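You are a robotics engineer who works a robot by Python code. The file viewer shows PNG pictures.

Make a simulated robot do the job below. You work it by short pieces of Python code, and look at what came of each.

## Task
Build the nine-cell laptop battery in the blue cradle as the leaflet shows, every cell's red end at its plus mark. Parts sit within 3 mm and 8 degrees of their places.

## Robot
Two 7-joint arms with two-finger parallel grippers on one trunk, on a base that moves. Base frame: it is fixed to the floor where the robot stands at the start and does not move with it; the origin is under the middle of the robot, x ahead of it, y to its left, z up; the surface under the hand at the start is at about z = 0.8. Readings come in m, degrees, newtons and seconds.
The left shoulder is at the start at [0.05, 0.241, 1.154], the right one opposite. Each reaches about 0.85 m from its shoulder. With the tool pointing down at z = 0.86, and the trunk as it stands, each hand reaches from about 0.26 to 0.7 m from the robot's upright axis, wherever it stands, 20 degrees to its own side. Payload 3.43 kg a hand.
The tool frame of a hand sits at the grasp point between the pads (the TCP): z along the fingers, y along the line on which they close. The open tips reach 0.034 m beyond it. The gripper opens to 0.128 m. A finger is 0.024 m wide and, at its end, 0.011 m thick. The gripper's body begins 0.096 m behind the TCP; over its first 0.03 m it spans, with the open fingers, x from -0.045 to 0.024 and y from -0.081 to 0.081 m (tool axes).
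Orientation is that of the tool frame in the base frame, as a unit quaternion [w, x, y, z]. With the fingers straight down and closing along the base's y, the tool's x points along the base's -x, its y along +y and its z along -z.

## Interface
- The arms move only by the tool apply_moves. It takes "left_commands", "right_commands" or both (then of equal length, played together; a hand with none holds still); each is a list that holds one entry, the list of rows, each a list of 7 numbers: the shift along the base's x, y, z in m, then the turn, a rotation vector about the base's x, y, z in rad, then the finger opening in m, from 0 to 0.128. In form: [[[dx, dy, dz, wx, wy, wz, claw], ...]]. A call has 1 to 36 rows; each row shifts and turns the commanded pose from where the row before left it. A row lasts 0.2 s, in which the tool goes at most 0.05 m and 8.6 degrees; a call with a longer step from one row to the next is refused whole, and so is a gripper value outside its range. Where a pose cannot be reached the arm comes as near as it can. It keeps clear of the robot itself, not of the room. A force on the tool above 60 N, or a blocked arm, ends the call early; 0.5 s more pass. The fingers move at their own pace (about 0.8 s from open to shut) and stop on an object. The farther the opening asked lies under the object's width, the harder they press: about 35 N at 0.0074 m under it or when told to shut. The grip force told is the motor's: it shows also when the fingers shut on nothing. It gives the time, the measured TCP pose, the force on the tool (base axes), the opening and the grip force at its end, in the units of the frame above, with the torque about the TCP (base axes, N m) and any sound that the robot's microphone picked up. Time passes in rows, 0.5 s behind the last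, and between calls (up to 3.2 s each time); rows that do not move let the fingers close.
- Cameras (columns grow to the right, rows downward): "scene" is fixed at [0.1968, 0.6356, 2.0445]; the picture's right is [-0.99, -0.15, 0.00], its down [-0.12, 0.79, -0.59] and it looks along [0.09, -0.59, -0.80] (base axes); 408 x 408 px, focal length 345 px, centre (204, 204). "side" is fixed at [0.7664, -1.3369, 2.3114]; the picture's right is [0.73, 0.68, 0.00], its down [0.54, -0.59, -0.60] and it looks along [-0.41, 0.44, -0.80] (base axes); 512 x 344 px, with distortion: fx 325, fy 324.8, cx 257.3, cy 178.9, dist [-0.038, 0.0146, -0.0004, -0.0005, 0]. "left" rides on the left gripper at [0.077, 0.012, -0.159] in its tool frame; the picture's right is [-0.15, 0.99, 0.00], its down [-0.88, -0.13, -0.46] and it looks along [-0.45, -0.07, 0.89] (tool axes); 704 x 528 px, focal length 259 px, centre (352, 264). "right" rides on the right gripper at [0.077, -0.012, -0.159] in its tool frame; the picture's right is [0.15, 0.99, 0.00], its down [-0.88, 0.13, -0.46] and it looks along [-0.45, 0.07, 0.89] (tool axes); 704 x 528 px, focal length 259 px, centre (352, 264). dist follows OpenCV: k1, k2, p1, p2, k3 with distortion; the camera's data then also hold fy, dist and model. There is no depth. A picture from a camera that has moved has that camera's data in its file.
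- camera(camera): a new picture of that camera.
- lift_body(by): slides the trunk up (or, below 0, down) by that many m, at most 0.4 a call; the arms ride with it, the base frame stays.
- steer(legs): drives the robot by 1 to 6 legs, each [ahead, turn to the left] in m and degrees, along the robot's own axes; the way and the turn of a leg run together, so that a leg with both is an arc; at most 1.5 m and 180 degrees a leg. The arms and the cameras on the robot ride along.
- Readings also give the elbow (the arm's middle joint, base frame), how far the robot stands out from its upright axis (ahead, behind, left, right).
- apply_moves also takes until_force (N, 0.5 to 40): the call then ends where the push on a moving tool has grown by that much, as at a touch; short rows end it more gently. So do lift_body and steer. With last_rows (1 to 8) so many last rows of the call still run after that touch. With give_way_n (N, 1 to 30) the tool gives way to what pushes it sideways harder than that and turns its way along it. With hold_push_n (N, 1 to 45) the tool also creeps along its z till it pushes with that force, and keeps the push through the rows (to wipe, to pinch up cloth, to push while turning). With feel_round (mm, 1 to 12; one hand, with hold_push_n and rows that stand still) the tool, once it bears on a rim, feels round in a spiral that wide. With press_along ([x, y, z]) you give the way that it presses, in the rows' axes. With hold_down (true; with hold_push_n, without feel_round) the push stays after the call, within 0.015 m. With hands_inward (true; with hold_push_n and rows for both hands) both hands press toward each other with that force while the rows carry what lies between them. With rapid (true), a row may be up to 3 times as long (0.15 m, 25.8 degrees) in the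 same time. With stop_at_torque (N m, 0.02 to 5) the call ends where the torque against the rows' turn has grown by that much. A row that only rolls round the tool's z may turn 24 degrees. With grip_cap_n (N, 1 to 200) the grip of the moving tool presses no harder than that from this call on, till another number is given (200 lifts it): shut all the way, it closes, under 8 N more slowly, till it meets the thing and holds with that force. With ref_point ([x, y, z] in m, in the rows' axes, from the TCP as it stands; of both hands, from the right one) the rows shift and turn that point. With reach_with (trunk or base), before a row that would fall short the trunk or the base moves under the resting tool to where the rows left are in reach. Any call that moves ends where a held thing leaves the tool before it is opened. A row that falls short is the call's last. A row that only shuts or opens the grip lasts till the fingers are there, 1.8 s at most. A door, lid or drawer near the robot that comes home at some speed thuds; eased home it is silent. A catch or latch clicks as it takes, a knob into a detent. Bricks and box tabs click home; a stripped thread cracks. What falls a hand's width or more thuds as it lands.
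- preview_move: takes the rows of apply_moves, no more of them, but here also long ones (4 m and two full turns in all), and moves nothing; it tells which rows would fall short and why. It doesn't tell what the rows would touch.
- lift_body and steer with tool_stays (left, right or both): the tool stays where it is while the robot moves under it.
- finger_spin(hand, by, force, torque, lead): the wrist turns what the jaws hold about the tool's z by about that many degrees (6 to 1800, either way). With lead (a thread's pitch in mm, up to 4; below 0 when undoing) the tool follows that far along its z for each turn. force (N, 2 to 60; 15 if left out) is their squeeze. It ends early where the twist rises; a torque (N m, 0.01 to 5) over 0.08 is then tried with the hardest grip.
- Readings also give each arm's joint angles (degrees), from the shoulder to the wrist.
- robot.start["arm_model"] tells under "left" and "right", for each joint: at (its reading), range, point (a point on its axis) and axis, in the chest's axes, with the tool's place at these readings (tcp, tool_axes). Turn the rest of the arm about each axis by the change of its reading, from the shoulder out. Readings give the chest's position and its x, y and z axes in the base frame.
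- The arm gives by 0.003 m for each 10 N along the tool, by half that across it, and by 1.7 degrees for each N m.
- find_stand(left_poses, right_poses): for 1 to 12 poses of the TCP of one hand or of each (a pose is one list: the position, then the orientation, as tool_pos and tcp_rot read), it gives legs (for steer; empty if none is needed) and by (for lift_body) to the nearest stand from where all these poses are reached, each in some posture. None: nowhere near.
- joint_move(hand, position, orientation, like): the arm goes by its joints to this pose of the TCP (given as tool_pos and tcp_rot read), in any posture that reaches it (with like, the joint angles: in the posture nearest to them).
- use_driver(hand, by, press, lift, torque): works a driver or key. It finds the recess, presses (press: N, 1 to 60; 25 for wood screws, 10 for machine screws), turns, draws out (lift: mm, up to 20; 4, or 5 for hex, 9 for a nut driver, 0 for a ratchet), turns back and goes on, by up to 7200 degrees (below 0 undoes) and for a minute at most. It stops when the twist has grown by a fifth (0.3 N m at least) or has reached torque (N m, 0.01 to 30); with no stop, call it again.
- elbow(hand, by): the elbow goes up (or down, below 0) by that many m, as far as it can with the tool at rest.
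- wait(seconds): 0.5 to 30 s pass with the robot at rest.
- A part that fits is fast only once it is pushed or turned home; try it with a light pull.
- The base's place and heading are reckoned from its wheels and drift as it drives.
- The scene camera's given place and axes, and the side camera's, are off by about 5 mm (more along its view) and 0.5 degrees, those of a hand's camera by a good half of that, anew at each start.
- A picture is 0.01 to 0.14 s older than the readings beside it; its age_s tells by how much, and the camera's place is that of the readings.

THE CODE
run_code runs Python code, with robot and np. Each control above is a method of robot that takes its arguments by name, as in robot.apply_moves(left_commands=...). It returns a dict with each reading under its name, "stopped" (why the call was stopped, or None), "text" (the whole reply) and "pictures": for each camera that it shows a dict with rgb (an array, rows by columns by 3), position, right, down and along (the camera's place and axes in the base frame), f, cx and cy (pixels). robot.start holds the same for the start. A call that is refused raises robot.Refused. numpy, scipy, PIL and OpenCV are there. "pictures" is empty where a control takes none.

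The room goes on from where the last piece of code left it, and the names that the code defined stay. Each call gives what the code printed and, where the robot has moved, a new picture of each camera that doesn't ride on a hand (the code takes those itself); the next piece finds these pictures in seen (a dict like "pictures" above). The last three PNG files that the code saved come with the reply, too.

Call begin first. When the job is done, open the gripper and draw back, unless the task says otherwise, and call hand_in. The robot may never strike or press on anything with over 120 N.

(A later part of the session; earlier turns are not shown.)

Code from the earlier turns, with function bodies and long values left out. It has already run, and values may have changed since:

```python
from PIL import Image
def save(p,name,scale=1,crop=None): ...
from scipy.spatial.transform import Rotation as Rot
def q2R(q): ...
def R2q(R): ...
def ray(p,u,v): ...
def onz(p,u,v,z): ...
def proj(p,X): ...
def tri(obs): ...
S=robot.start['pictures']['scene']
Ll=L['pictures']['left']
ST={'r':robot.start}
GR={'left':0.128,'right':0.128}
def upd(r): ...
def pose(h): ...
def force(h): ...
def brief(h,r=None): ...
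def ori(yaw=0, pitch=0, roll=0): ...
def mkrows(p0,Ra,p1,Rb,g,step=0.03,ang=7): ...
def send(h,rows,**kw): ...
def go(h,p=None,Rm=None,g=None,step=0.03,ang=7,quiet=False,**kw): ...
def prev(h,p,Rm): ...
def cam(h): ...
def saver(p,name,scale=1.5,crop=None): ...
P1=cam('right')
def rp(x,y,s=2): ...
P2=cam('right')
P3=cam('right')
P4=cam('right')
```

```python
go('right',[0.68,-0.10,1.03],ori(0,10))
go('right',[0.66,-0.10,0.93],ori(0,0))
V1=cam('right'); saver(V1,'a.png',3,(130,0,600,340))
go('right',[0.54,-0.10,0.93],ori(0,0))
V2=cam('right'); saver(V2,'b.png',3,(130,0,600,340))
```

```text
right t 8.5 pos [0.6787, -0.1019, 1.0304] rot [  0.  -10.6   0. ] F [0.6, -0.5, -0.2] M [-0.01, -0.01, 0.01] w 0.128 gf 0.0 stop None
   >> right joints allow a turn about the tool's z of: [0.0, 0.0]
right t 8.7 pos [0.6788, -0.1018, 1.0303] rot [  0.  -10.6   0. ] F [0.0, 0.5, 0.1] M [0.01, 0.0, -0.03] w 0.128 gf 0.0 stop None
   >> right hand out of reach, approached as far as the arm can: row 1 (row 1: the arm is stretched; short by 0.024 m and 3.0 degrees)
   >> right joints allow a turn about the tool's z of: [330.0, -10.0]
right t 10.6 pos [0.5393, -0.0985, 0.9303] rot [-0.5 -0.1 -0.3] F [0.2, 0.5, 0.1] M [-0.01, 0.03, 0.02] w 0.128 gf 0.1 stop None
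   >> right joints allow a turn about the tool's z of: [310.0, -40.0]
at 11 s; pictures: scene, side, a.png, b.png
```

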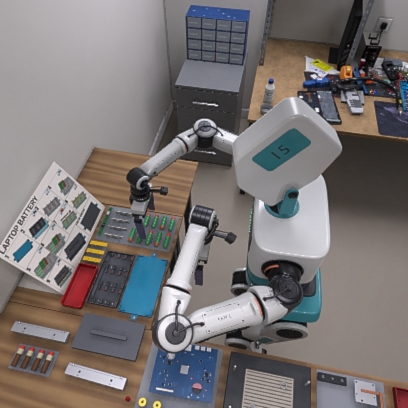

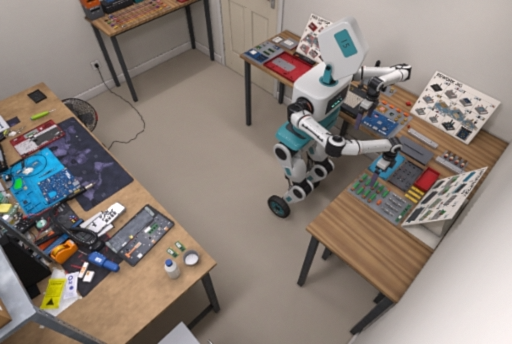

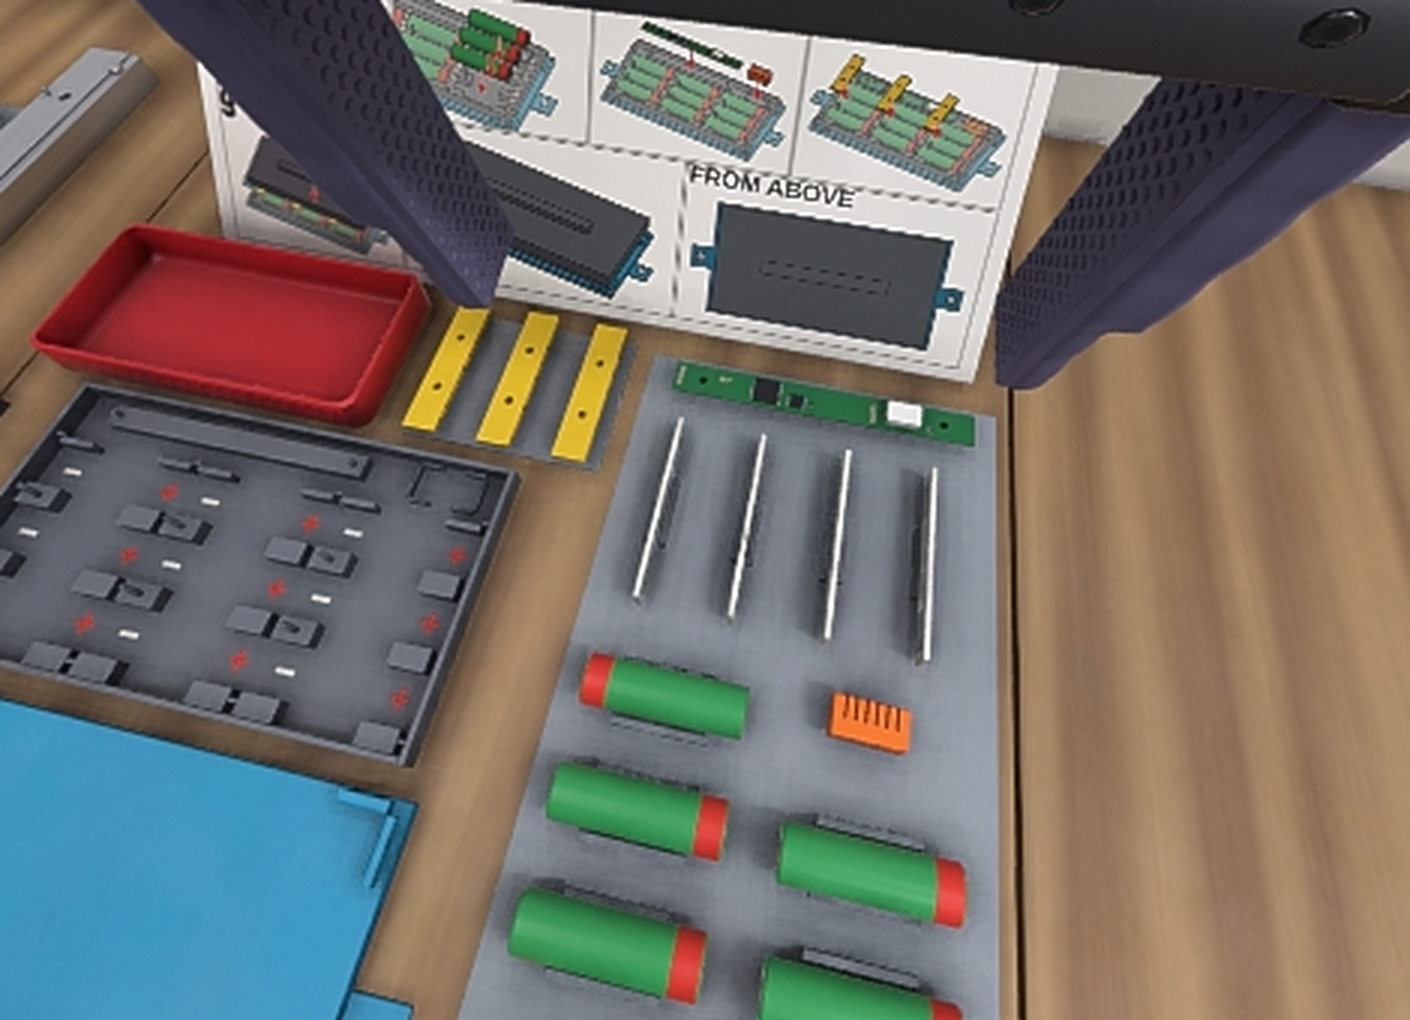

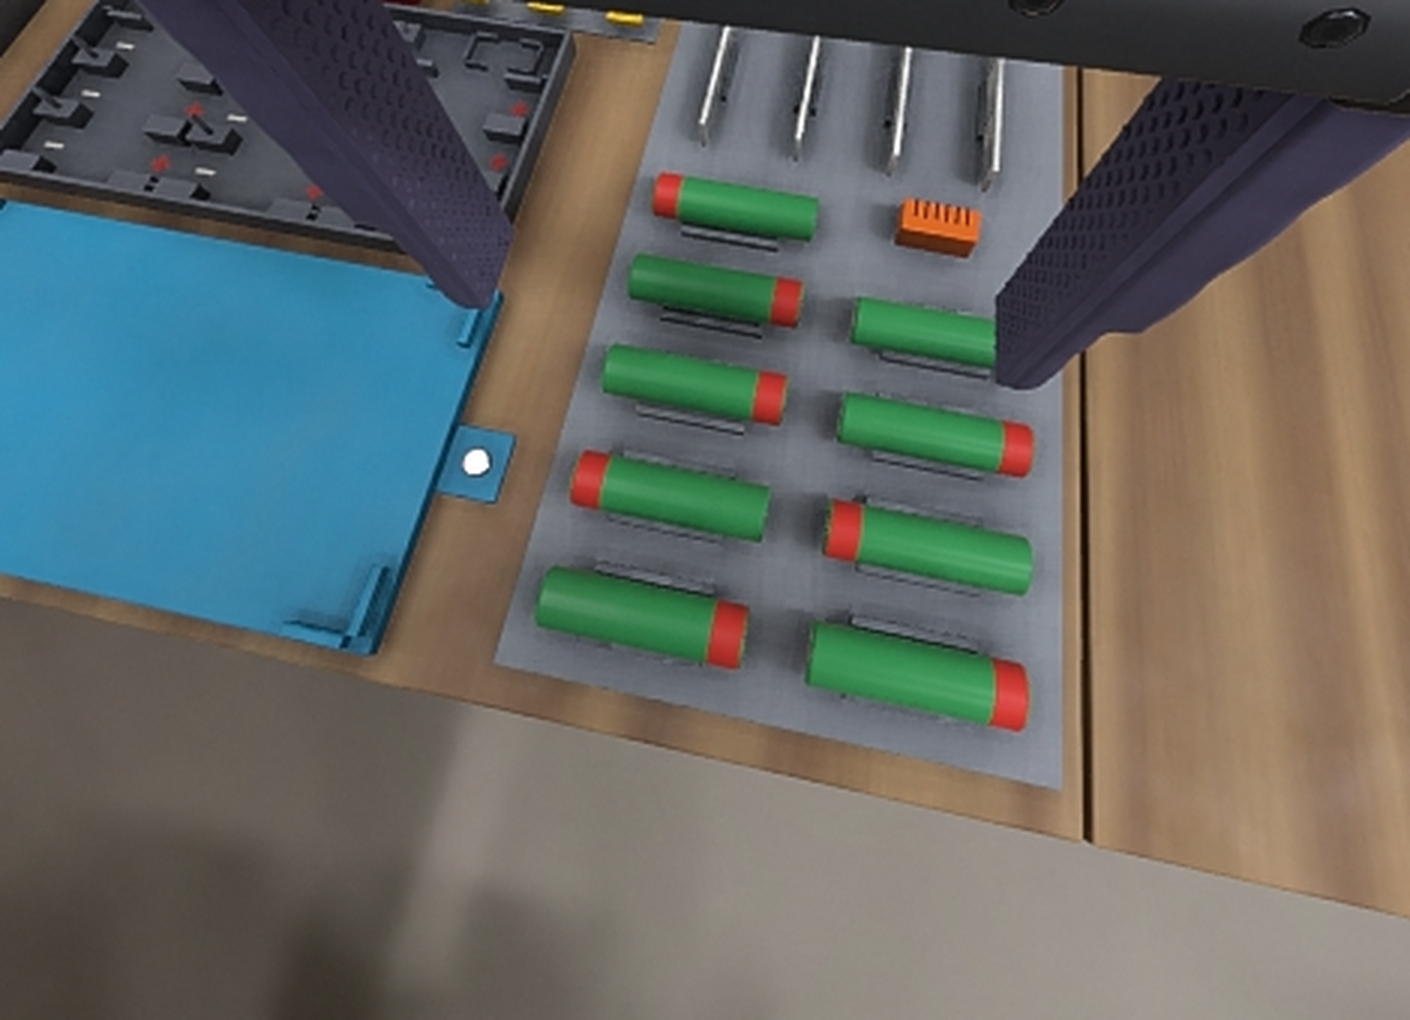

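```python
def PP(p,yaw,pitch=0): return list(map(float,p))+list(map(float,R2q(ori(yaw,pitch))))
print(onz(V1,130+(1410-820)/3,(1020-400)/3,0.81), onz(V1,130+(1410-520)/3,(1020-378)/3,0.81),onz(V1,130+(1410-447)/3,(1020-365)/3,0.81))
rp_=[PP([0.75,-0.115,0.83],-90),PP([0.67,-0.06,0.83],0),PP([0.45,-0.06,0.83],90),PP([0.45,-0.06,0.83],-90),PP([0.47,0.2,0.83],-90),PP([0.47,0.2,0.83],90),PP([0.5,0.235,0.83],0),PP([0.55,0.16,0.83],-90)]
lp_=[PP([0.635,0.13,0.83],90),PP([0.57,0.35,0.85],0),PP([0.505,0.135,0.85],90),PP([0.74,0.0,0.83],0),PP([0.5,0.1,0.85],0)]
print(robot.find_stand(right_poses=rp_)['text'])
print(robot.find_stand(left_poses=lp_)['text'])
print(robot.find_stand(right_poses=rp_,left_poses=lp_)['text'])
print(ST['r']['text'])
save(seen['side'],'a.png',5,(230,10,480,250))
```

```text
[ 0.7472 -0.1368  0.81  ] [0.7356 0.0146 0.81  ] [0.7368 0.0534 0.81  ]
legs: [[0.0, 45.0], [0.1061, 0.0], [0.0, -15.0]]
by: 0.0
legs: [[0.0, -45.0], [0.2121, 0.0], [0.0, 30.0]]
by: 0.0
legs: None
by: None
time: 10.6
left_tool_pos: [0.2857, 0.1067, 1.0402]
left_tcp_rot: [-0.001, 0.0, 1.0, 0.0]
left_wrist_force: [-0.5, -0.2, -0.3]
left_moment: [-0.03, 0.0, -0.01]
left_gripper_width: 0.1278
left_finger_force: 0.2
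left_joint angles: [99.8, 33.8, -72.9, 129.3, -69.0, 101.7, -81.0]
left_elbow: [0.3178, 0.398, 1.2087]
right_tool_pos: [0.5393, -0.0985, 0.9303]
right_tcp_rot: [0.001, 0.003, 1.0, -0.004]
right_wrist_force: [0.2, 0.5, 0.1]
right_moment: [-0.01, 0.03, 0.02]
right_gripper_width: 0.128
right_finger_force: 0.1
right_joint angles: [97.4, 19.5, -100.2, 74.3, -81.6, 84.7, -125.9]
right_elbow: [0.3474, -0.3262, 1.1925]
right joints allow a turn about the tool's z of: [310.0, -40.0]
trunk travel left (down, up): [-0.325, 0.076]
robot x, y, heading: [0.0005, -0.0016, -0.1]
stands out: [0.587, 0.28, 0.463, 0.394]
chest position: [0.0003, 0.0003, 1.1567]
chest axes: [[1.0, 0.0, -0.0001], [0.0, 1.0, -0.0002], [0.0001, 0.0002, 1.0]]
at 11 s; pictures: scene, side, a.png
```

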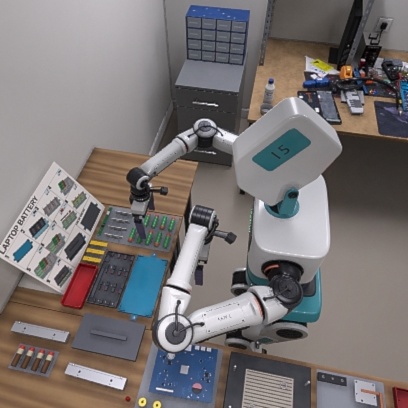

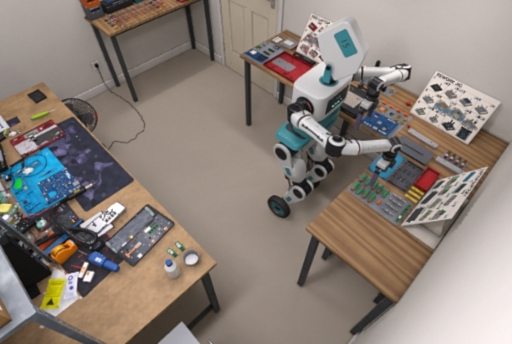

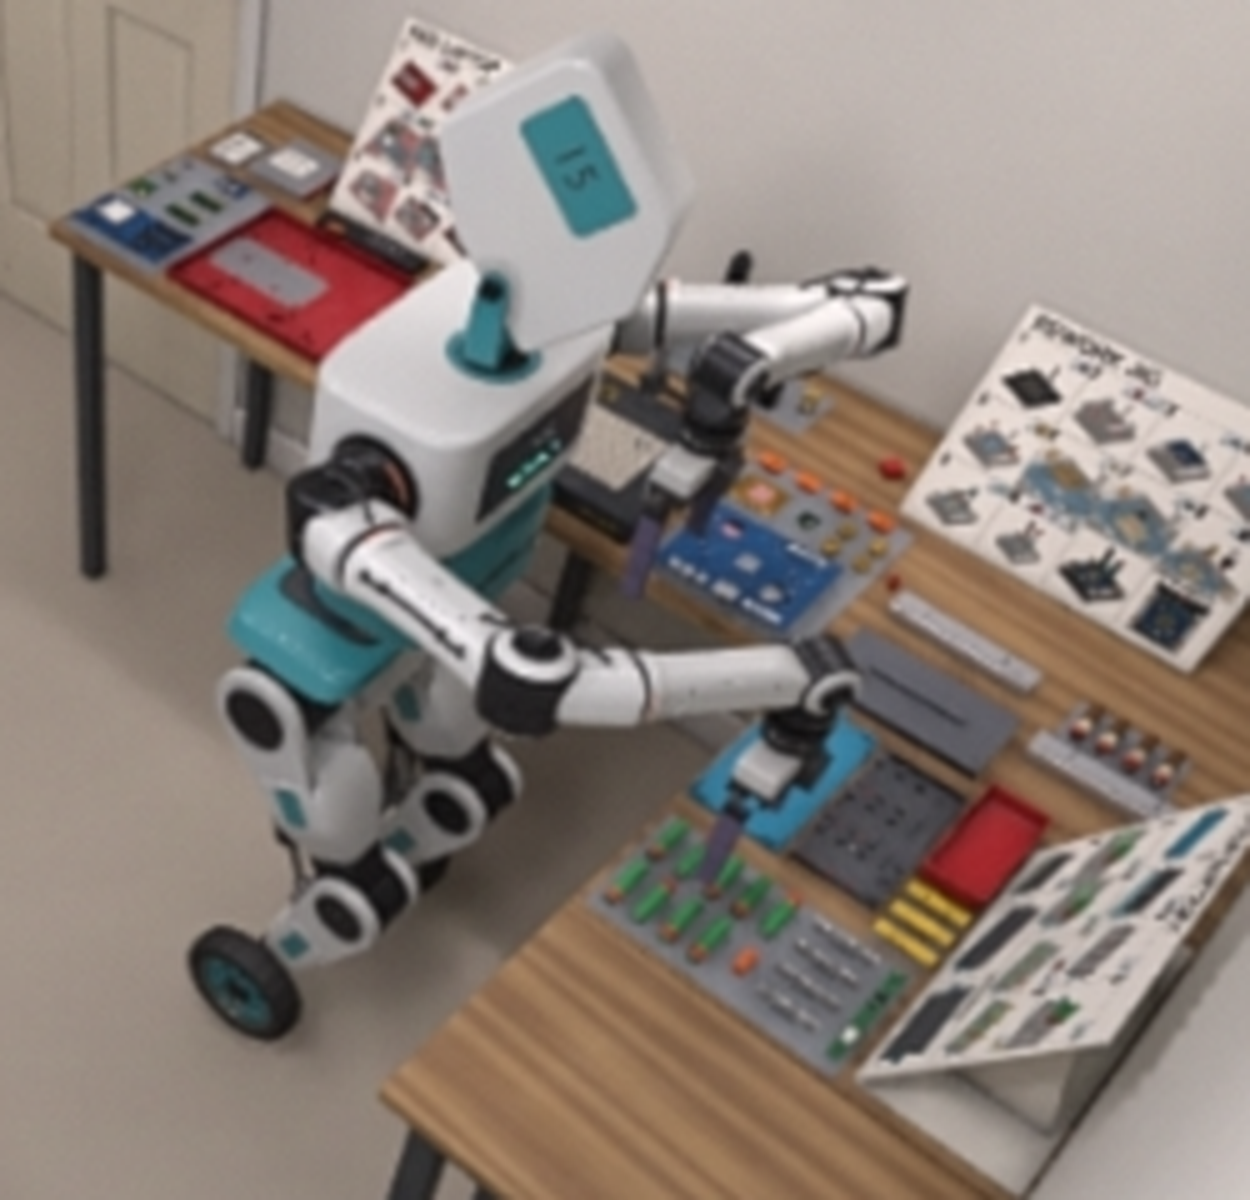

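```python
import time
def rel(p,yaw,st):
    x,y,h=st; c,s=np.cos(np.radians(h)),np.sin(np.radians(h))
    d=np.array(p)-[x,y,0]
    return PP([c*d[0]+s*d[1],-s*d[0]+c*d[1],d[2]],yaw-h)
T={'board':([0.75,-0.115,0.84],[-90,90]),'strip':([0.67,-0.06,0.84],[0]),'cellnear':([0.45,-0.06,0.84],[-90,90]),'cellnear2':([0.45,-0.15,0.84],[-90,90]),'crL':([0.47,0.2,0.84],[-90,90]),'crR':([0.47,0.06,0.84],[-90,90]),'stripL':([0.5,0.235,0.84],[0]),'stripR':([0.5,0.03,0.84],[0]),'crboard':([0.55,0.16,0.84],[-90]),'shell':([0.635,0.13,0.84],[-90,90]),'lid':([0.57,0.35,0.86],[0]),'lid2':([0.505,0.135,0.86],[-90,90]),'bar':([0.74,-0.02,0.84],[0]),'bar2':([0.74,0.055,0.84],[0])}
t0=time.time()
for st in [(0.15,0,0),(0.12,0,15)]:
    print(st)
    for n,(p,ys) in T.items():
        o=''
        for h in ['right','left']:
            for y in ys:
                r=robot.find_stand(**{h+'_poses':[rel(p,y,st)]})
                o+=' %s%d:%s'%(h[0],y,'OK' if r['legs']==[] and r['by']==0 else ('by%.2f'%r['by'] if r['legs']==[] else '--'))
        print('  ',n,o)
    print(time.time()-t0)
```

```text
(0.15, 0, 0)
   board  r-90:-- r90:-- l-90:-- l90:--
   strip  r0:-- l0:--
   cellnear  r-90:OK r90:OK l-90:OK l90:OK
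   cellnear2  r-90:OK r90:OK l-90:OK l90:OK
   crL  r-90:-- r90:-- l-90:OK l90:OK
   crR  r-90:-- r90:-- l-90:OK l90:OK
   stripL  r0:-- l0:OK
   stripR  r0:OK l0:OK
   crboard  r-90:-- l-90:OK
   shell  r-90:-- r90:-- l-90:OK l90:OK
   lid  r0:-- l0:OK
   lid2  r-90:OK r90:OK l-90:OK l90:OK
   bar  r0:-- l0:--
   bar2  r0:-- l0:--
14.1015944480896
(0.12, 0, 15)
   board  r-90:-- r90:-- l-90:-- l90:--
   strip  r0:OK l0:--
   cellnear  r-90:OK r90:OK l-90:OK l90:OK
   cellnear2  r-90:OK r90:OK l-90:-- l90:--
   crL  r-90:OK r90:OK l-90:OK l90:OK
   crR  r-90:OK r90:OK l-90:OK l90:OK
   stripL  r0:-- l0:OK
   stripR  r0:OK l0:OK
   crboard  r-90:-- l-90:OK
   shell  r-90:-- r90:-- l-90:-- l90:--
   lid  r0:-- l0:OK
   lid2  r-90:OK r90:OK l-90:OK l90:OK
   bar  r0:-- l0:--
   bar2  r0:-- l0:--
27.37542414665222
at 11 s; pictures: scene, side
```

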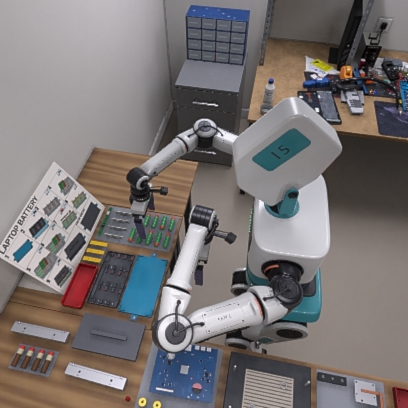

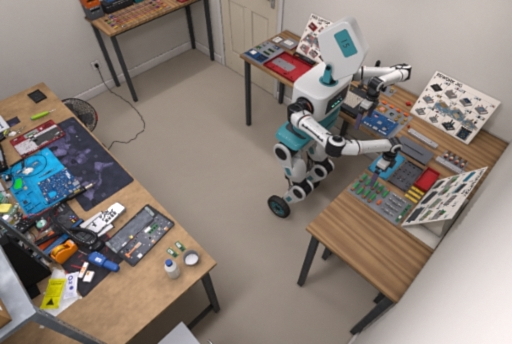

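```python
for st in [(0.17,0,20),(0.16,0,28),(0.14,0.03,28)]:
    print(st)
    o=''
    for n,(p,ys) in T.items():
        o+=' | '+n
        for h in (['right'] if n not in('lid','lid2','shell') else ['right','left']):
            for y in ys:
                r=robot.find_stand(**{h+'_poses':[rel(p,y,st)]})
                o+=' %s%d:%s'%(h[0],y,'OK' if r['legs']==[] and r['by']==0 else ('by%.2f'%r['by'] if r['legs']==[] else '--'))
    print('  ',o)
print(onz(Ll,700/1.5,340/1.5,0.8),onz(Ll,730/1.5,10/1.5,0.8),onz(Ll,560/1.5,403/1.5,0.8),onz(Ll,290/1.5,432/1.5,0.8))
```

```text
(0.17, 0, 20)
    | board r-90:OK r90:OK | strip r0:OK | cellnear r-90:OK r90:OK | cellnear2 r-90:-- r90:-- | crL r-90:OK r90:OK | crR r-90:OK r90:OK | stripL r0:OK | stripR r0:OK | crboard r-90:OK | shell r-90:OK r90:OK l-90:-- l90:-- | lid r0:-- l0:OK | lid2 r-90:OK r90:OK l-90:OK l90:OK | bar r0:OK | bar2 r0:--
(0.16, 0, 28)
    | board r-90:OK r90:OK | strip r0:OK | cellnear r-90:-- r90:-- | cellnear2 r-90:-- r90:-- | crL r-90:OK r90:OK | crR r-90:OK r90:OK | stripL r0:OK | stripR r0:OK | crboard r-90:OK | shell r-90:OK r90:OK l-90:-- l90:-- | lid r0:-- l0:OK | lid2 r-90:OK r90:OK l-90:OK l90:OK | bar r0:OK | bar2 r0:by-0.10
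(0.14, 0.03, 28)
    | board r-90:OK r90:OK | strip r0:OK | cellnear r-90:-- r90:-- | cellnear2 r-90:-- r90:-- | crL r-90:OK r90:OK | crR r-90:OK r90:OK | stripL r0:OK | stripR r0:OK | crboard r-90:OK | shell r-90:OK r90:OK l-90:-- l90:-- | lid r0:-- l0:-- | lid2 r-90:OK r90:OK l-90:OK l90:OK | bar r0:OK | bar2 r0:--
[0.3719 0.2784 0.8   ] [0.1065 0.2873 0.8   ] [0.426  0.1213 0.8   ] [ 0.4175 -0.2063  0.8   ]
at 11 s; pictures: scene, side
```

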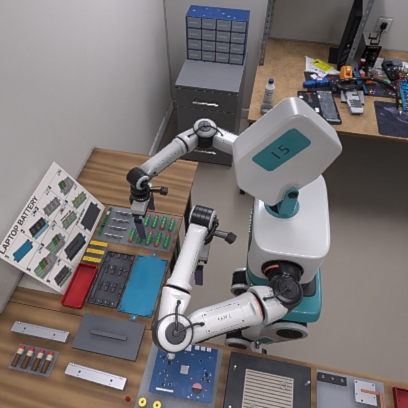

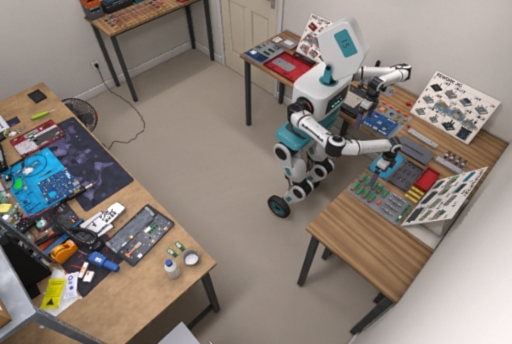

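```python
go('right',[0.42,-0.18,1.05],ori(-20,0))
go('left',[0.28,0.36,1.08],ori(0,0))
print(ST['r']['text'])
r=upd(robot.steer(legs=[[0.16,0],[0,20]]))
print(r['text'])
```

```text
right t 12.6 pos [0.4204, -0.1805, 1.0487] rot [  0.2  -0.2 -19.7] F [0.6, 0.2, -0.7] M [0.03, -0.02, 0.01] w 0.128 gf 0.0 stop None
   >> right joints allow a turn about the tool's z of: [290.0, -70.0]
left t 14.9 pos [0.2813, 0.3579, 1.0789] rot [-0.2  0.1 -0.1] F [0.5, -0.2, 0.0] M [0.01, 0.01, 0.0] w 0.1278 gf 0.0 stop None
   >> left joints allow a turn about the tool's z of: [40.0, -300.0]
time: 14.9
left_tool_pos: [0.2813, 0.3579, 1.0789]
left_tcp_rot: [-0.001, 0.001, 1.0, -0.002]
left_wrist_force: [0.5, -0.2, 0.0]
left_moment: [0.01, 0.01, 0.0]
left_gripper_width: 0.1278
left_finger_force: 0.0
left_joint angles: [105.3, 85.2, -70.8, 128.4, -65.7, 115.4, -131.0]
left_elbow: [0.0908, 0.5472, 1.1796]
right_tool_pos: [0.4196, -0.1792, 1.0473]
right_tcp_rot: [0.002, 0.17, 0.985, 0.002]
right_wrist_force: [-0.1, 0.1, -0.5]
right_moment: [0.01, 0.01, 0.04]
right_gripper_width: 0.128
right_finger_force: 0.1
right_joint angles: [113.8, 43.5, -96.6, 107.3, -70.8, 94.0, -96.8]
right_elbow: [0.2711, -0.442, 1.2539]
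left joints allow a turn about the tool's z of: [40.0, -300.0]
trunk travel left (down, up): [-0.325, 0.076]
robot x, y, heading: [0.0005, -0.0016, -0.1]
stands out: [0.468, 0.28, 0.612, 0.502]
chest position: [-0.0003, 0.0005, 1.1595]
chest axes: [[1.0, 0.0, -0.0001], [0.0, 1.0, 0.0], [0.0001, 0.0, 1.0]]
time: 17.5
left_tool_pos: [0.3002, 0.4342, 1.0785]
left_tcp_rot: [0.001, -0.176, 0.984, 0.001]
left_wrist_force: [-0.1, -0.4, -0.4]
left_moment: [-0.01, 0.01, 0.04]
left_gripper_width: 0.1278
left_finger_force: 0.0
left_joint angles: [105.2, 85.1, -70.7, 128.4, -65.8, 115.4, -130.8]
left_elbow: [0.0571, 0.5451, 1.1804]
right_tool_pos: [0.6165, -0.0229, 1.0473]
right_tcp_rot: [-0.001, -0.006, 1.0, 0.003]
right_wrist_force: [-0.5, -0.7, -0.8]
right_moment: [0.03, -0.01, 0.04]
right_gripper_width: 0.128
right_finger_force: 0.0
right_joint angles: [113.7, 43.4, -96.5, 107.1, -70.6, 94.2, -96.9]
right_elbow: [0.5653, -0.3198, 1.2545]
trunk travel left (down, up): [-0.332, 0.069]
robot x, y, heading: [0.1594, -0.0022, 20.1]
stands out: [0.468, 0.28, 0.612, 0.503]
chest position: [0.1607, 0.0003, 1.161]
chest axes: [[0.9379, 0.3468, -0.0002], [-0.3468, 0.9379, 0.0004], [0.0003, -0.0003, 1.0]]
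at 17 s; pictures: scene, side
```

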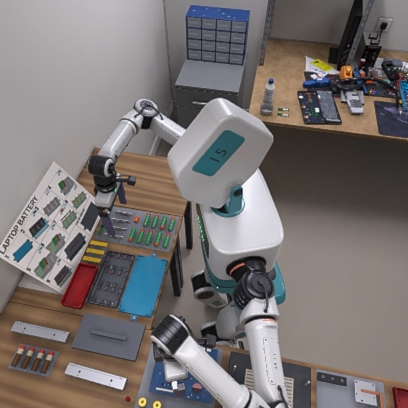

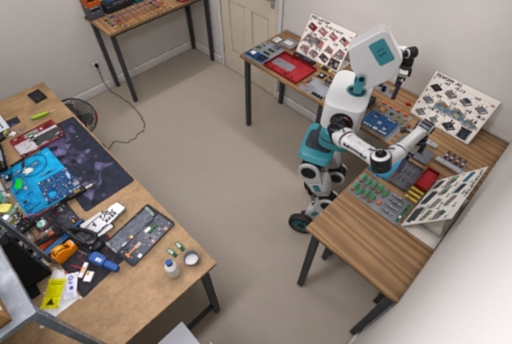

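```python
def okprev(h,p,Rm):
    p0,Ra=pose(h)
    rows=mkrows(p0,Ra,p,Rm,GR[h],0.05,8.5)
    t=robot.preview_move(**{h+'_commands':[rows]})['text']
    if 'every row' not in t: print('PREVIEW',p,t); return False
    return True
if okprev('right',[0.80,0.11,1.03],ori(15,50)):
    go('right',[0.80,0.11,1.03],ori(15,50))
    P5=cam('right'); saver(P5,'a.png',4,(170,40,520,340))
go('right',[0.66,0.10,0.98],ori(0,0))
go('right',[0.66,0.12,0.89],ori(0,0))
V3=cam('right'); saver(V3,'b.png',3,(130,0,600,340))
```

```text
right t 19.5 pos [0.7988, 0.1103, 1.0312] rot [  6.5 -49.7  14.2] F [-1.0, 0.2, -0.1] M [0.03, -0.02, -0.02] w 0.128 gf 0.1 stop None
   >> right joints allow a turn about the tool's z of: [300.0, -100.0]
right t 21.6 pos [0.661, 0.0995, 0.9799] rot [-0.2  0.  -0.5] F [0.4, 0.2, 0.2] M [0.01, 0.01, -0.05] w 0.128 gf 0.0 stop None
   >> right joints allow a turn about the tool's z of: [290.0, -70.0]
right t 23.0 pos [0.6576, 0.1199, 0.8892] rot [-0.2  0.   0.1] F [0.0, 0.0, -0.6] M [0.0, 0.01, 0.01] w 0.128 gf 0.1 stop None
   >> right joints allow a turn about the tool's z of: [270.0, -70.0]
at 23 s; pictures: scene, side, a.png, b.png
```

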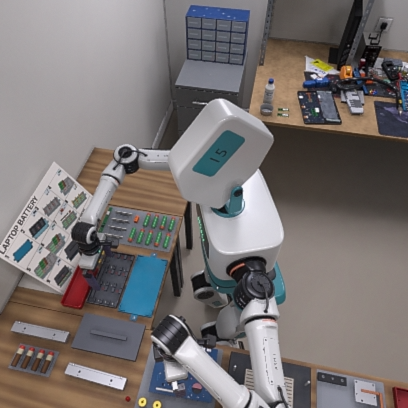

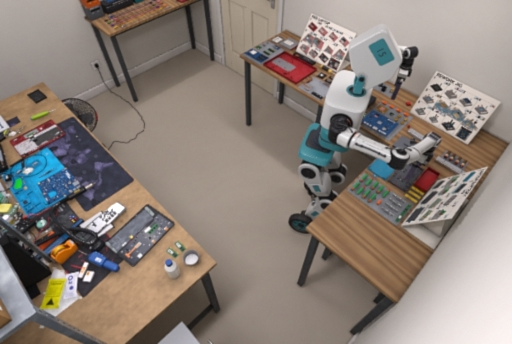

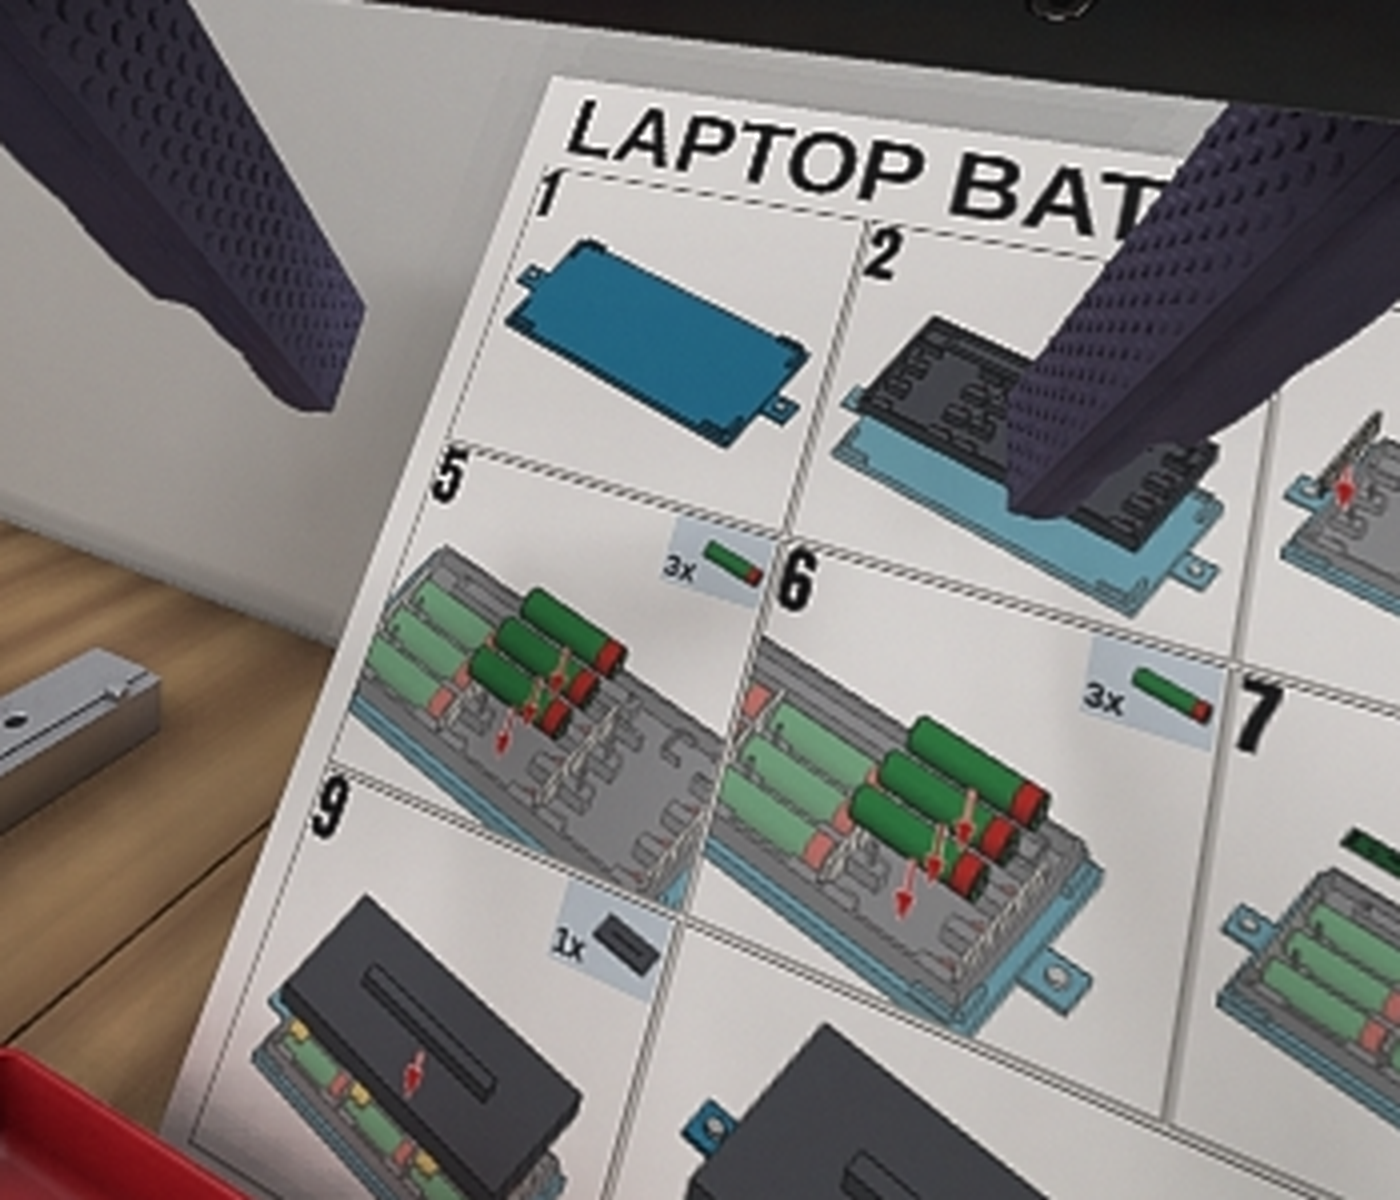

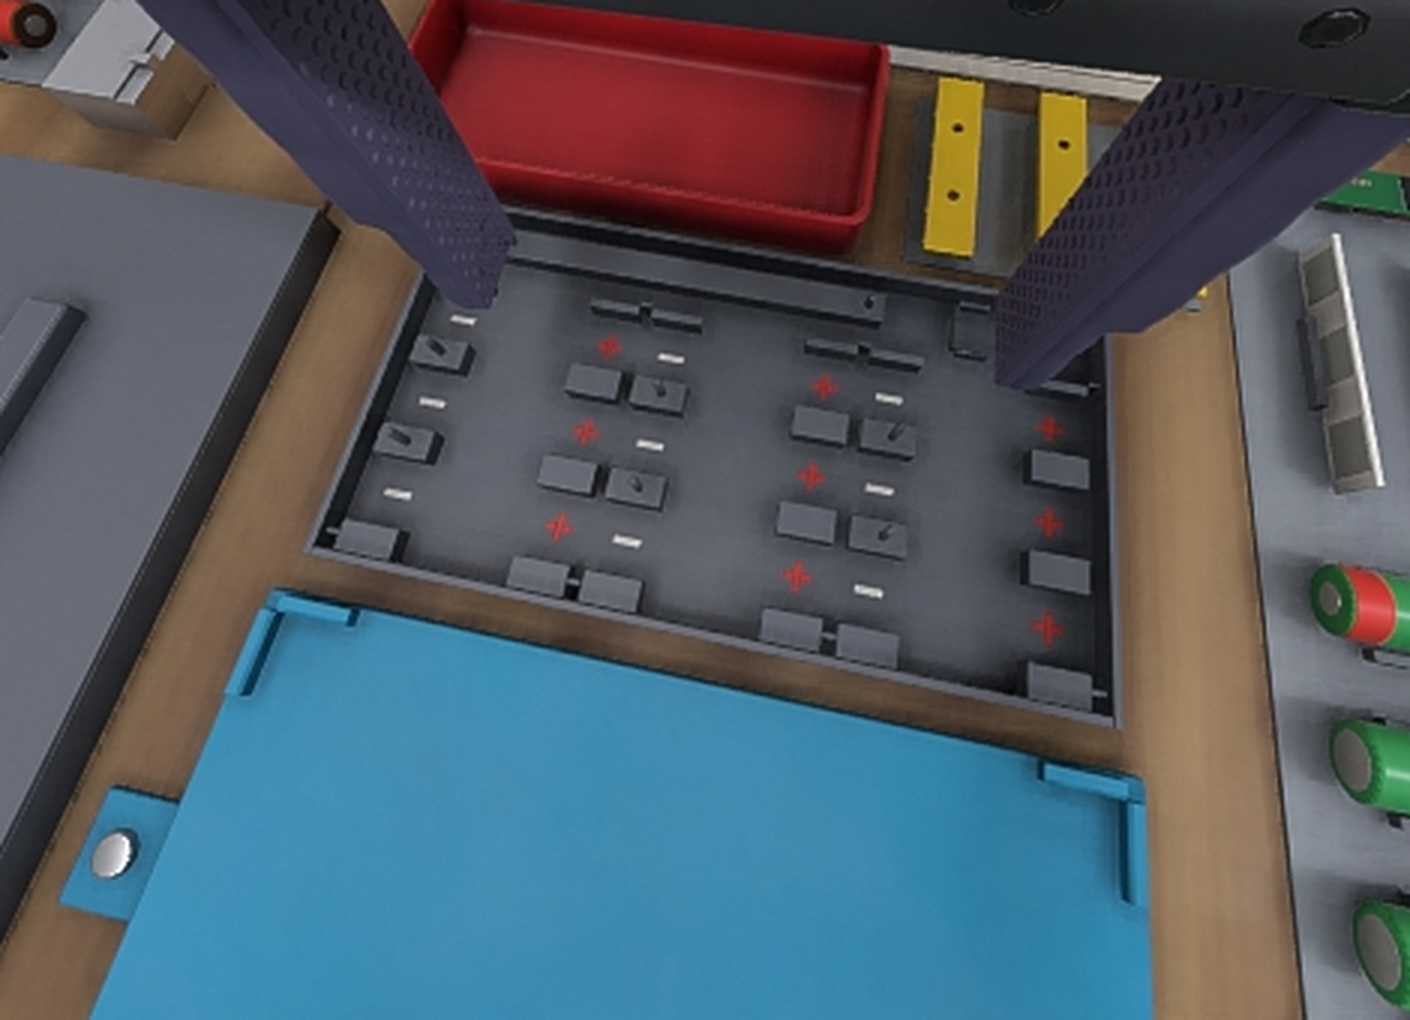

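```python
h='right'
r=send(h,[[0,0,0,0,0,0,0.128]]*3); brief(h)
go(h,[0.66,0.12,0.89],ori(0,0))
r=send(h,[[0,0,0,0,0,0,0.128]]*3); brief(h)
go(h,[0.66,0.12,0.89],ori(0,0))
CAL=[cam(h)]
for p,y,pi in [([0.64,0.13,0.93],40,0),([0.60,0.10,0.95],0,15),([0.64,0.10,0.90],-45,0),([0.635,0.10,0.90],-90,0),([0.635,0.06,0.95],-90,-10),([0.61,0.11,0.92],-135,0),([0.60,0.125,0.90],-180,0),([0.61,0.14,0.93],-225,0),([0.63,0.15,0.90],-265,0)]:
    if not okprev(h,p,ori(y,pi)): continue
    go(h,p,ori(y,pi),quiet=True); send(h,[[0,0,0,0,0,0,0.128]]*2); brief(h)
    CAL.append(cam(h))
def sheet(ps,name,cols=3,crop=(100,0,620,340),s=1):
    ims=[np.array(Image.fromarray(p['rgb']).crop(crop).rotate(180)) for p in ps]
    while len(ims)%cols: ims.append(ims[0]*0)
    im=np.vstack([np.hstack(ims[i:i+cols]) for i in range(0,len(ims),cols)])
    save(im,name,s)
sheet(CAL,'a.png')
```

```text
right t 23.6 pos [0.6578, 0.1198, 0.8896] rot [-0.2  0.   0.1] F [0.1, 0.0, -0.3] M [-0.01, -0.05, 0.0] w 0.128 gf 0.1 stop None
   >> right joints allow a turn about the tool's z of: [270.0, -70.0]
right t 24.2 pos [0.6608, 0.1202, 0.8892] rot [0.2 0.1 0. ] F [0.1, -0.4, 0.5] M [-0.01, -0.02, 0.0] w 0.128 gf 0.1 stop None
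   >> right joints allow a turn about the tool's z of: [270.0, -70.0]
right t 24.9 pos [0.6607, 0.1202, 0.8892] rot [0.2 0.1 0. ] F [0.5, 0.4, -0.4] M [-0.01, -0.05, -0.01] w 0.128 gf 0.0 stop None
   >> right joints allow a turn about the tool's z of: [270.0, -70.0]
right t 25.4 pos [0.6609, 0.1201, 0.8905] rot [0.2 0.1 0. ] F [0.1, 0.1, -0.2] M [0.01, -0.03, -0.01] w 0.128 gf 0.1 stop None
   >> right joints allow a turn about the tool's z of: [270.0, -70.0]
right t 27.7 pos [0.6395, 0.1303, 0.9306] rot [ 0.  -0.4 40.1] F [0.7, 0.0, -0.2] M [-0.03, 0.02, 0.02] w 0.128 gf 0.1 stop None
   >> right joints allow a turn about the tool's z of: [310.0, -30.0]
right t 30.0 pos [0.6003, 0.1001, 0.9508] rot [  0.3 -15.1  -0.1] F [0.2, -0.2, -0.7] M [0.02, -0.03, 0.0] w 0.128 gf 0.0 stop None
   >> right joints allow a turn about the tool's z of: [250.0, -90.0]
right t 32.2 pos [0.6412, 0.0994, 0.8988] rot [ -0.6   0.5 -44.7] F [-0.1, -0.3, -0.9] M [-0.03, 0.03, 0.05] w 0.128 gf 0.1 stop None
   >> right joints allow a turn about the tool's z of: [220.0, -120.0]
right t 34.5 pos [0.6348, 0.1007, 0.8996] rot [ -0.   -0.4 -90.1] F [-0.1, -0.3, 0.8] M [0.03, 0.03, -0.01] w 0.128 gf 0.1 stop None
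   >> right joints allow a turn about the tool's z of: [170.0, -170.0]
right t 36.0 pos [0.6336, 0.0595, 0.9499] rot [  8.2   7.8 -89.8] F [-0.1, -0.1, -0.1] M [-0.01, -0.01, -0.01] w 0.128 gf 0.0 stop None
   >> right joints allow a turn about the tool's z of: [180.0, -160.0]
right t 38.3 pos [0.6106, 0.1109, 0.9197] rot [   0.1    0.1 -135.1] F [-0.7, -0.2, 0.8] M [0.04, -0.01, -0.02] w 0.128 gf 0.0 stop None
   >> right joints allow a turn about the tool's z of: [150.0, -210.0]
right t 40.6 pos [0.5997, 0.1248, 0.9011] rot [ -0.2  -0.4 179.8] F [0.3, -0.3, 0.1] M [-0.01, 0.0, 0.0] w 0.128 gf 0.0 stop None
   >> right joints allow a turn about the tool's z of: [80.0, -260.0]
right t 42.9 pos [0.612, 0.1402, 0.93] rot [  0.6   0.1 135.1] F [0.4, 0.0, -0.3] M [0.01, 0.0, 0.02] w 0.128 gf 0.0 stop None
   >> right joints allow a turn about the tool's z of: [40.0, -300.0]
right t 45.3 pos [0.6287, 0.1494, 0.9005] rot [-0.1  0.1 94.9] F [-0.6, 0.6, -0.6] M [0.01, 0.0, 0.04] w 0.128 gf 0.0 stop None
   >> right joints allow a turn about the tool's z of: [0.0, -340.0]
at 45 s; pictures: scene, side, a.png
```

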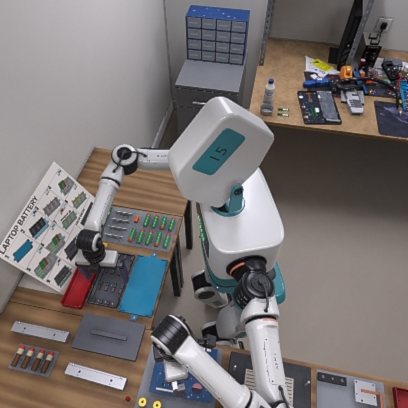

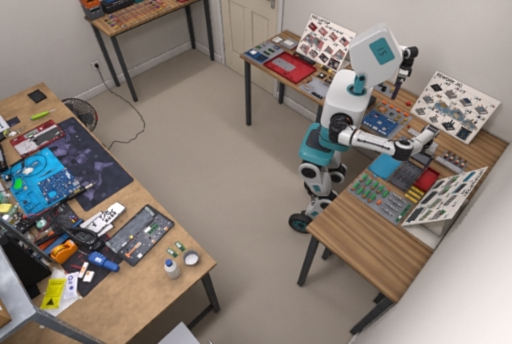

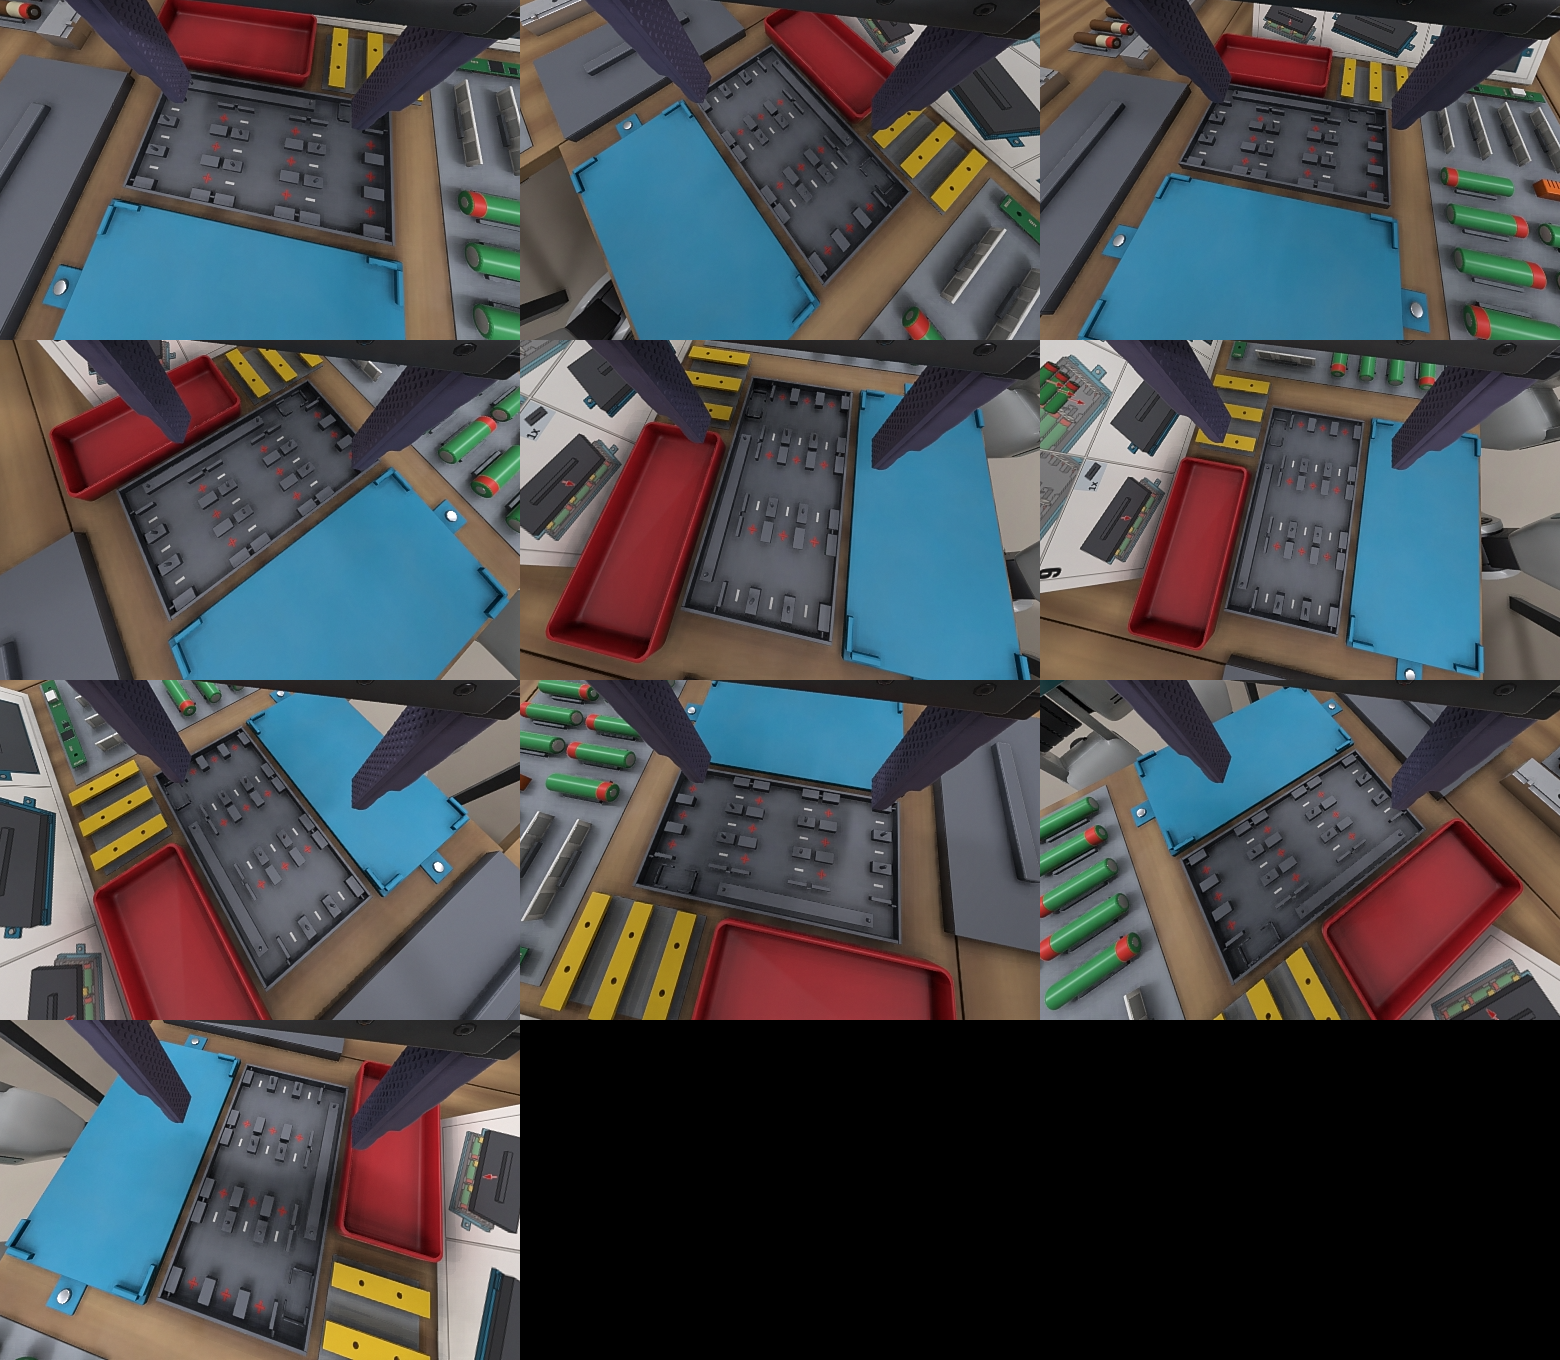

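```python
from scipy import ndimage as ndi
from scipy.optimize import least_squares
def c3(x,y): return (130+(1410-x)/3-0.0,(1020-y)/3)
minus0=[(463,320),(433,403),(398,494),(671,357),(650,444),(627,541),(888,398),(879,489),(868,591)]
plus0=[(610,347),(586,433),(559,527),(824,387),(811,477),(796,576),(1049,429),(1048,523),(1047,629)]
holes0=[(958,128),(953,195),(1064,144)]
X0=[onz(V3,*c3(*q),0.802) for q in minus0+plus0]+[onz(V3,*c3(*q),0.81) for q in holes0]
kinds=['m']*9+['p']*9+['h']*3
def feat(rgb,kind):
    a=rgb.astype(float)
    if kind=='m': 
        g=a.min(2); return g-ndi.median_filter(g,13)
    if kind=='p':
        g=a[...,0]-(a[...,1]+a[...,2])/2; return g-ndi.median_filter(g,19)
    if kind=='h':
        g=(a[...,0]+a[...,1])/2; return ndi.grey_closing(g,(9,9))-g
def blobs(p,kind):
    key='bl_'+kind
    if key in p: return p[key]
    f=feat(p['rgb'],kind); th={'m':35,'p':22,'h':50}[kind]
    lab,n=ndi.label(f>th,np.ones((3,3)))
    out=[]
    for i,sl in enumerate(ndi.find_objects(lab)):
        m=lab[sl]==i+1; A=m.sum()
        if A<4 or A>140 or max(m.shape)>18: continue
        sl2=tuple(slice(max(0,s.start-2),s.stop+2) for s in sl)
        m=ndi.binary_dilation(lab[sl2]==i+1,np.ones((3,3)))
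        w=np.clip(f[sl2]-th*0.3,0,None)*m
        cy,cx=ndi.center_of_mass(w)
        out.append((cx+sl2[1].start+0.5,cy+sl2[0].start+0.5,A))
    p[key]=np.array(out).reshape(-1,3); return p[key]
# nominal mount from data
def mount(p):
    Rc=np.array([p['right'],p['down'],p['along']]).T
    return p['R'].T@(np.array(p['position'])-p['tcp']),p['R'].T@Rc
for p in CAL[:4]: print(mount(p)[0],mount(p)[1].ravel(),p['f'],p['age_s'])
def corr(p,c):
    Rc=np.array([p['right'],p['down'],p['along']]).T
    R2=Rc@Rot.from_rotvec(c[3:6]).as_matrix()
    q=dict(p); q['position']=np.array(p['position'])+Rc@c[:3]; q['right'],q['down'],q['along']=R2.T; q['f']=p['f']*(1+c[6])
    return q
def match(ps,X,kinds,c,tol):
    obs=[]
    for i,p in enumerate(ps):
        q=corr(p,c)
        for j,(x,k) in enumerate(zip(X,kinds)):
            uv=proj(q,x); b=blobs(p,k)
            if not len(b): continue
            d=np.linalg.norm(b[:,:2]-uv,axis=1)
            if d.min()<tol: obs.append((i,j,*b[d.argmin(),:2]))
    return obs
def BA(ps,X,obs,c,fitf=False):
    I=np.array([o[0] for o in obs]);J=np.array([o[1] for o in obs]);UV=np.array([o[2:] for o in obs])
    def res(v):
        cc=v[:7].copy(); XX=v[7:].reshape(-1,3); out=np.zeros((len(obs),2))
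        for i,p in enumerate(ps):
            m=I==i
            if m.any(): out[m]=proj(corr(p,cc),XX[J[m]])-UV[m]
        return np.r_[out.ravel(),cc[6]*(1 if fitf else 1e4),(XX-np.array(X)).ravel()*1,cc[:3]*30]
    s=least_squares(res,np.r_[c,np.ravel(X)],loss='soft_l1',f_scale=0.5,x_scale=0.001)
    e=res(s.x)[:2*len(obs)].reshape(-1,2)
    return s.x[:7],s.x[7:].reshape(-1,3),e,I
c=np.zeros(7);X=np.array(X0)
for tol in [7,5,3,2]:
    obs=match(CAL,X,kinds,c,tol); c,X,e,I=BA(CAL,X,obs,c)
    print(len(obs),c,np.sqrt((e**2).mean()))
for i in range(len(CAL)): print(i,(I==i).sum(),e[I==i].mean(0),e[I==i].std(0))
print(X)
c2,X2,e,I=BA(CAL,X,obs,c,True); print(c2,np.sqrt((e**2).mean()),X2[:18,2].mean())
```

```text
[ 0.0791 -0.0129 -0.16  ] [ 0.148  -0.8794 -0.4526  0.989   0.1308  0.0692 -0.0016 -0.4579  0.889 ] 258.8 0.017
[ 0.0776 -0.013  -0.1573] [ 0.1477 -0.8803 -0.4509  0.989   0.1313  0.0677 -0.0004 -0.4559  0.89  ] 258.8 0.026
[ 0.0766 -0.0113 -0.1578] [ 0.1442 -0.8806 -0.4514  0.9896  0.1292  0.0639  0.0021 -0.4558  0.8901] 258.8 0.035
[ 0.0774 -0.012  -0.1587] [ 0.146  -0.8806 -0.4509  0.9893  0.1304  0.066   0.0007 -0.4558  0.8901] 258.8 0.044
189 [-0.0005  0.0048  0.0019  0.007   0.0103 -0.0286 -0.    ] 0.46441596210990355
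206 [ 0.0005  0.0053  0.0018  0.0079  0.0042 -0.0192 -0.    ] 0.540134540418712
206 [ 0.0005  0.0053  0.0018  0.0079  0.0042 -0.0192 -0.    ] 0.5401345517900896
204 [ 0.0005  0.0053  0.0015  0.0076  0.0042 -0.0197 -0.    ] 0.5171761927819938
0 21 [-0.1052  0.1805] [0.4451 0.3393]
1 21 [-0.0084  0.1975] [0.2123 0.214 ]
2 21 [-0.2923 -0.1802] [0.2754 0.1498]
3 21 [ 0.072  -0.3107] [0.2866 0.3422]
4 20 [0.0911 0.5401] [0.1606 0.2393]
5 19 [ 0.1889 -0.2327] [0.1069 0.1144]
6 21 [-0.4986  0.8743] [0.195  0.1846]
7 21 [-0.1183 -1.0759] [0.2833 0.2333]
8 19 [-0.0369 -0.5413] [0.1216 0.2052]
9 20 [0.8228 0.4523] [0.3433 0.2577]
[[0.6587 0.2151 0.8012]
 [0.6302 0.2156 0.8013]
 [0.6017 0.2161 0.8016]
 [0.6573 0.1433 0.8018]
 [0.6288 0.1438 0.8021]
 [0.6004 0.1443 0.8022]
 [0.6558 0.0717 0.8024]
 [0.6274 0.0722 0.8025]
 [0.5991 0.0728 0.8027]
 [0.6577 0.1642 0.8016]
 [0.6292 0.1647 0.8018]
 [0.6008 0.1653 0.8019]
 [0.6563 0.0925 0.8021]
 [0.6279 0.0931 0.8023]
 [0.5995 0.0936 0.8025]
 [0.6549 0.0212 0.8025]
 [0.6265 0.0217 0.8026]
 [0.5983 0.0223 0.8025]
 [0.7551 0.057  0.815 ]
 [0.7265 0.0576 0.8152]
 [0.7548 0.0194 0.8145]]
[ 0.0007  0.0052  0.0033  0.0059  0.0025 -0.0169 -0.0126] 0.510792772508334 0.8023119515762834
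at 45 s; pictures: none, as the robot has not moved
```

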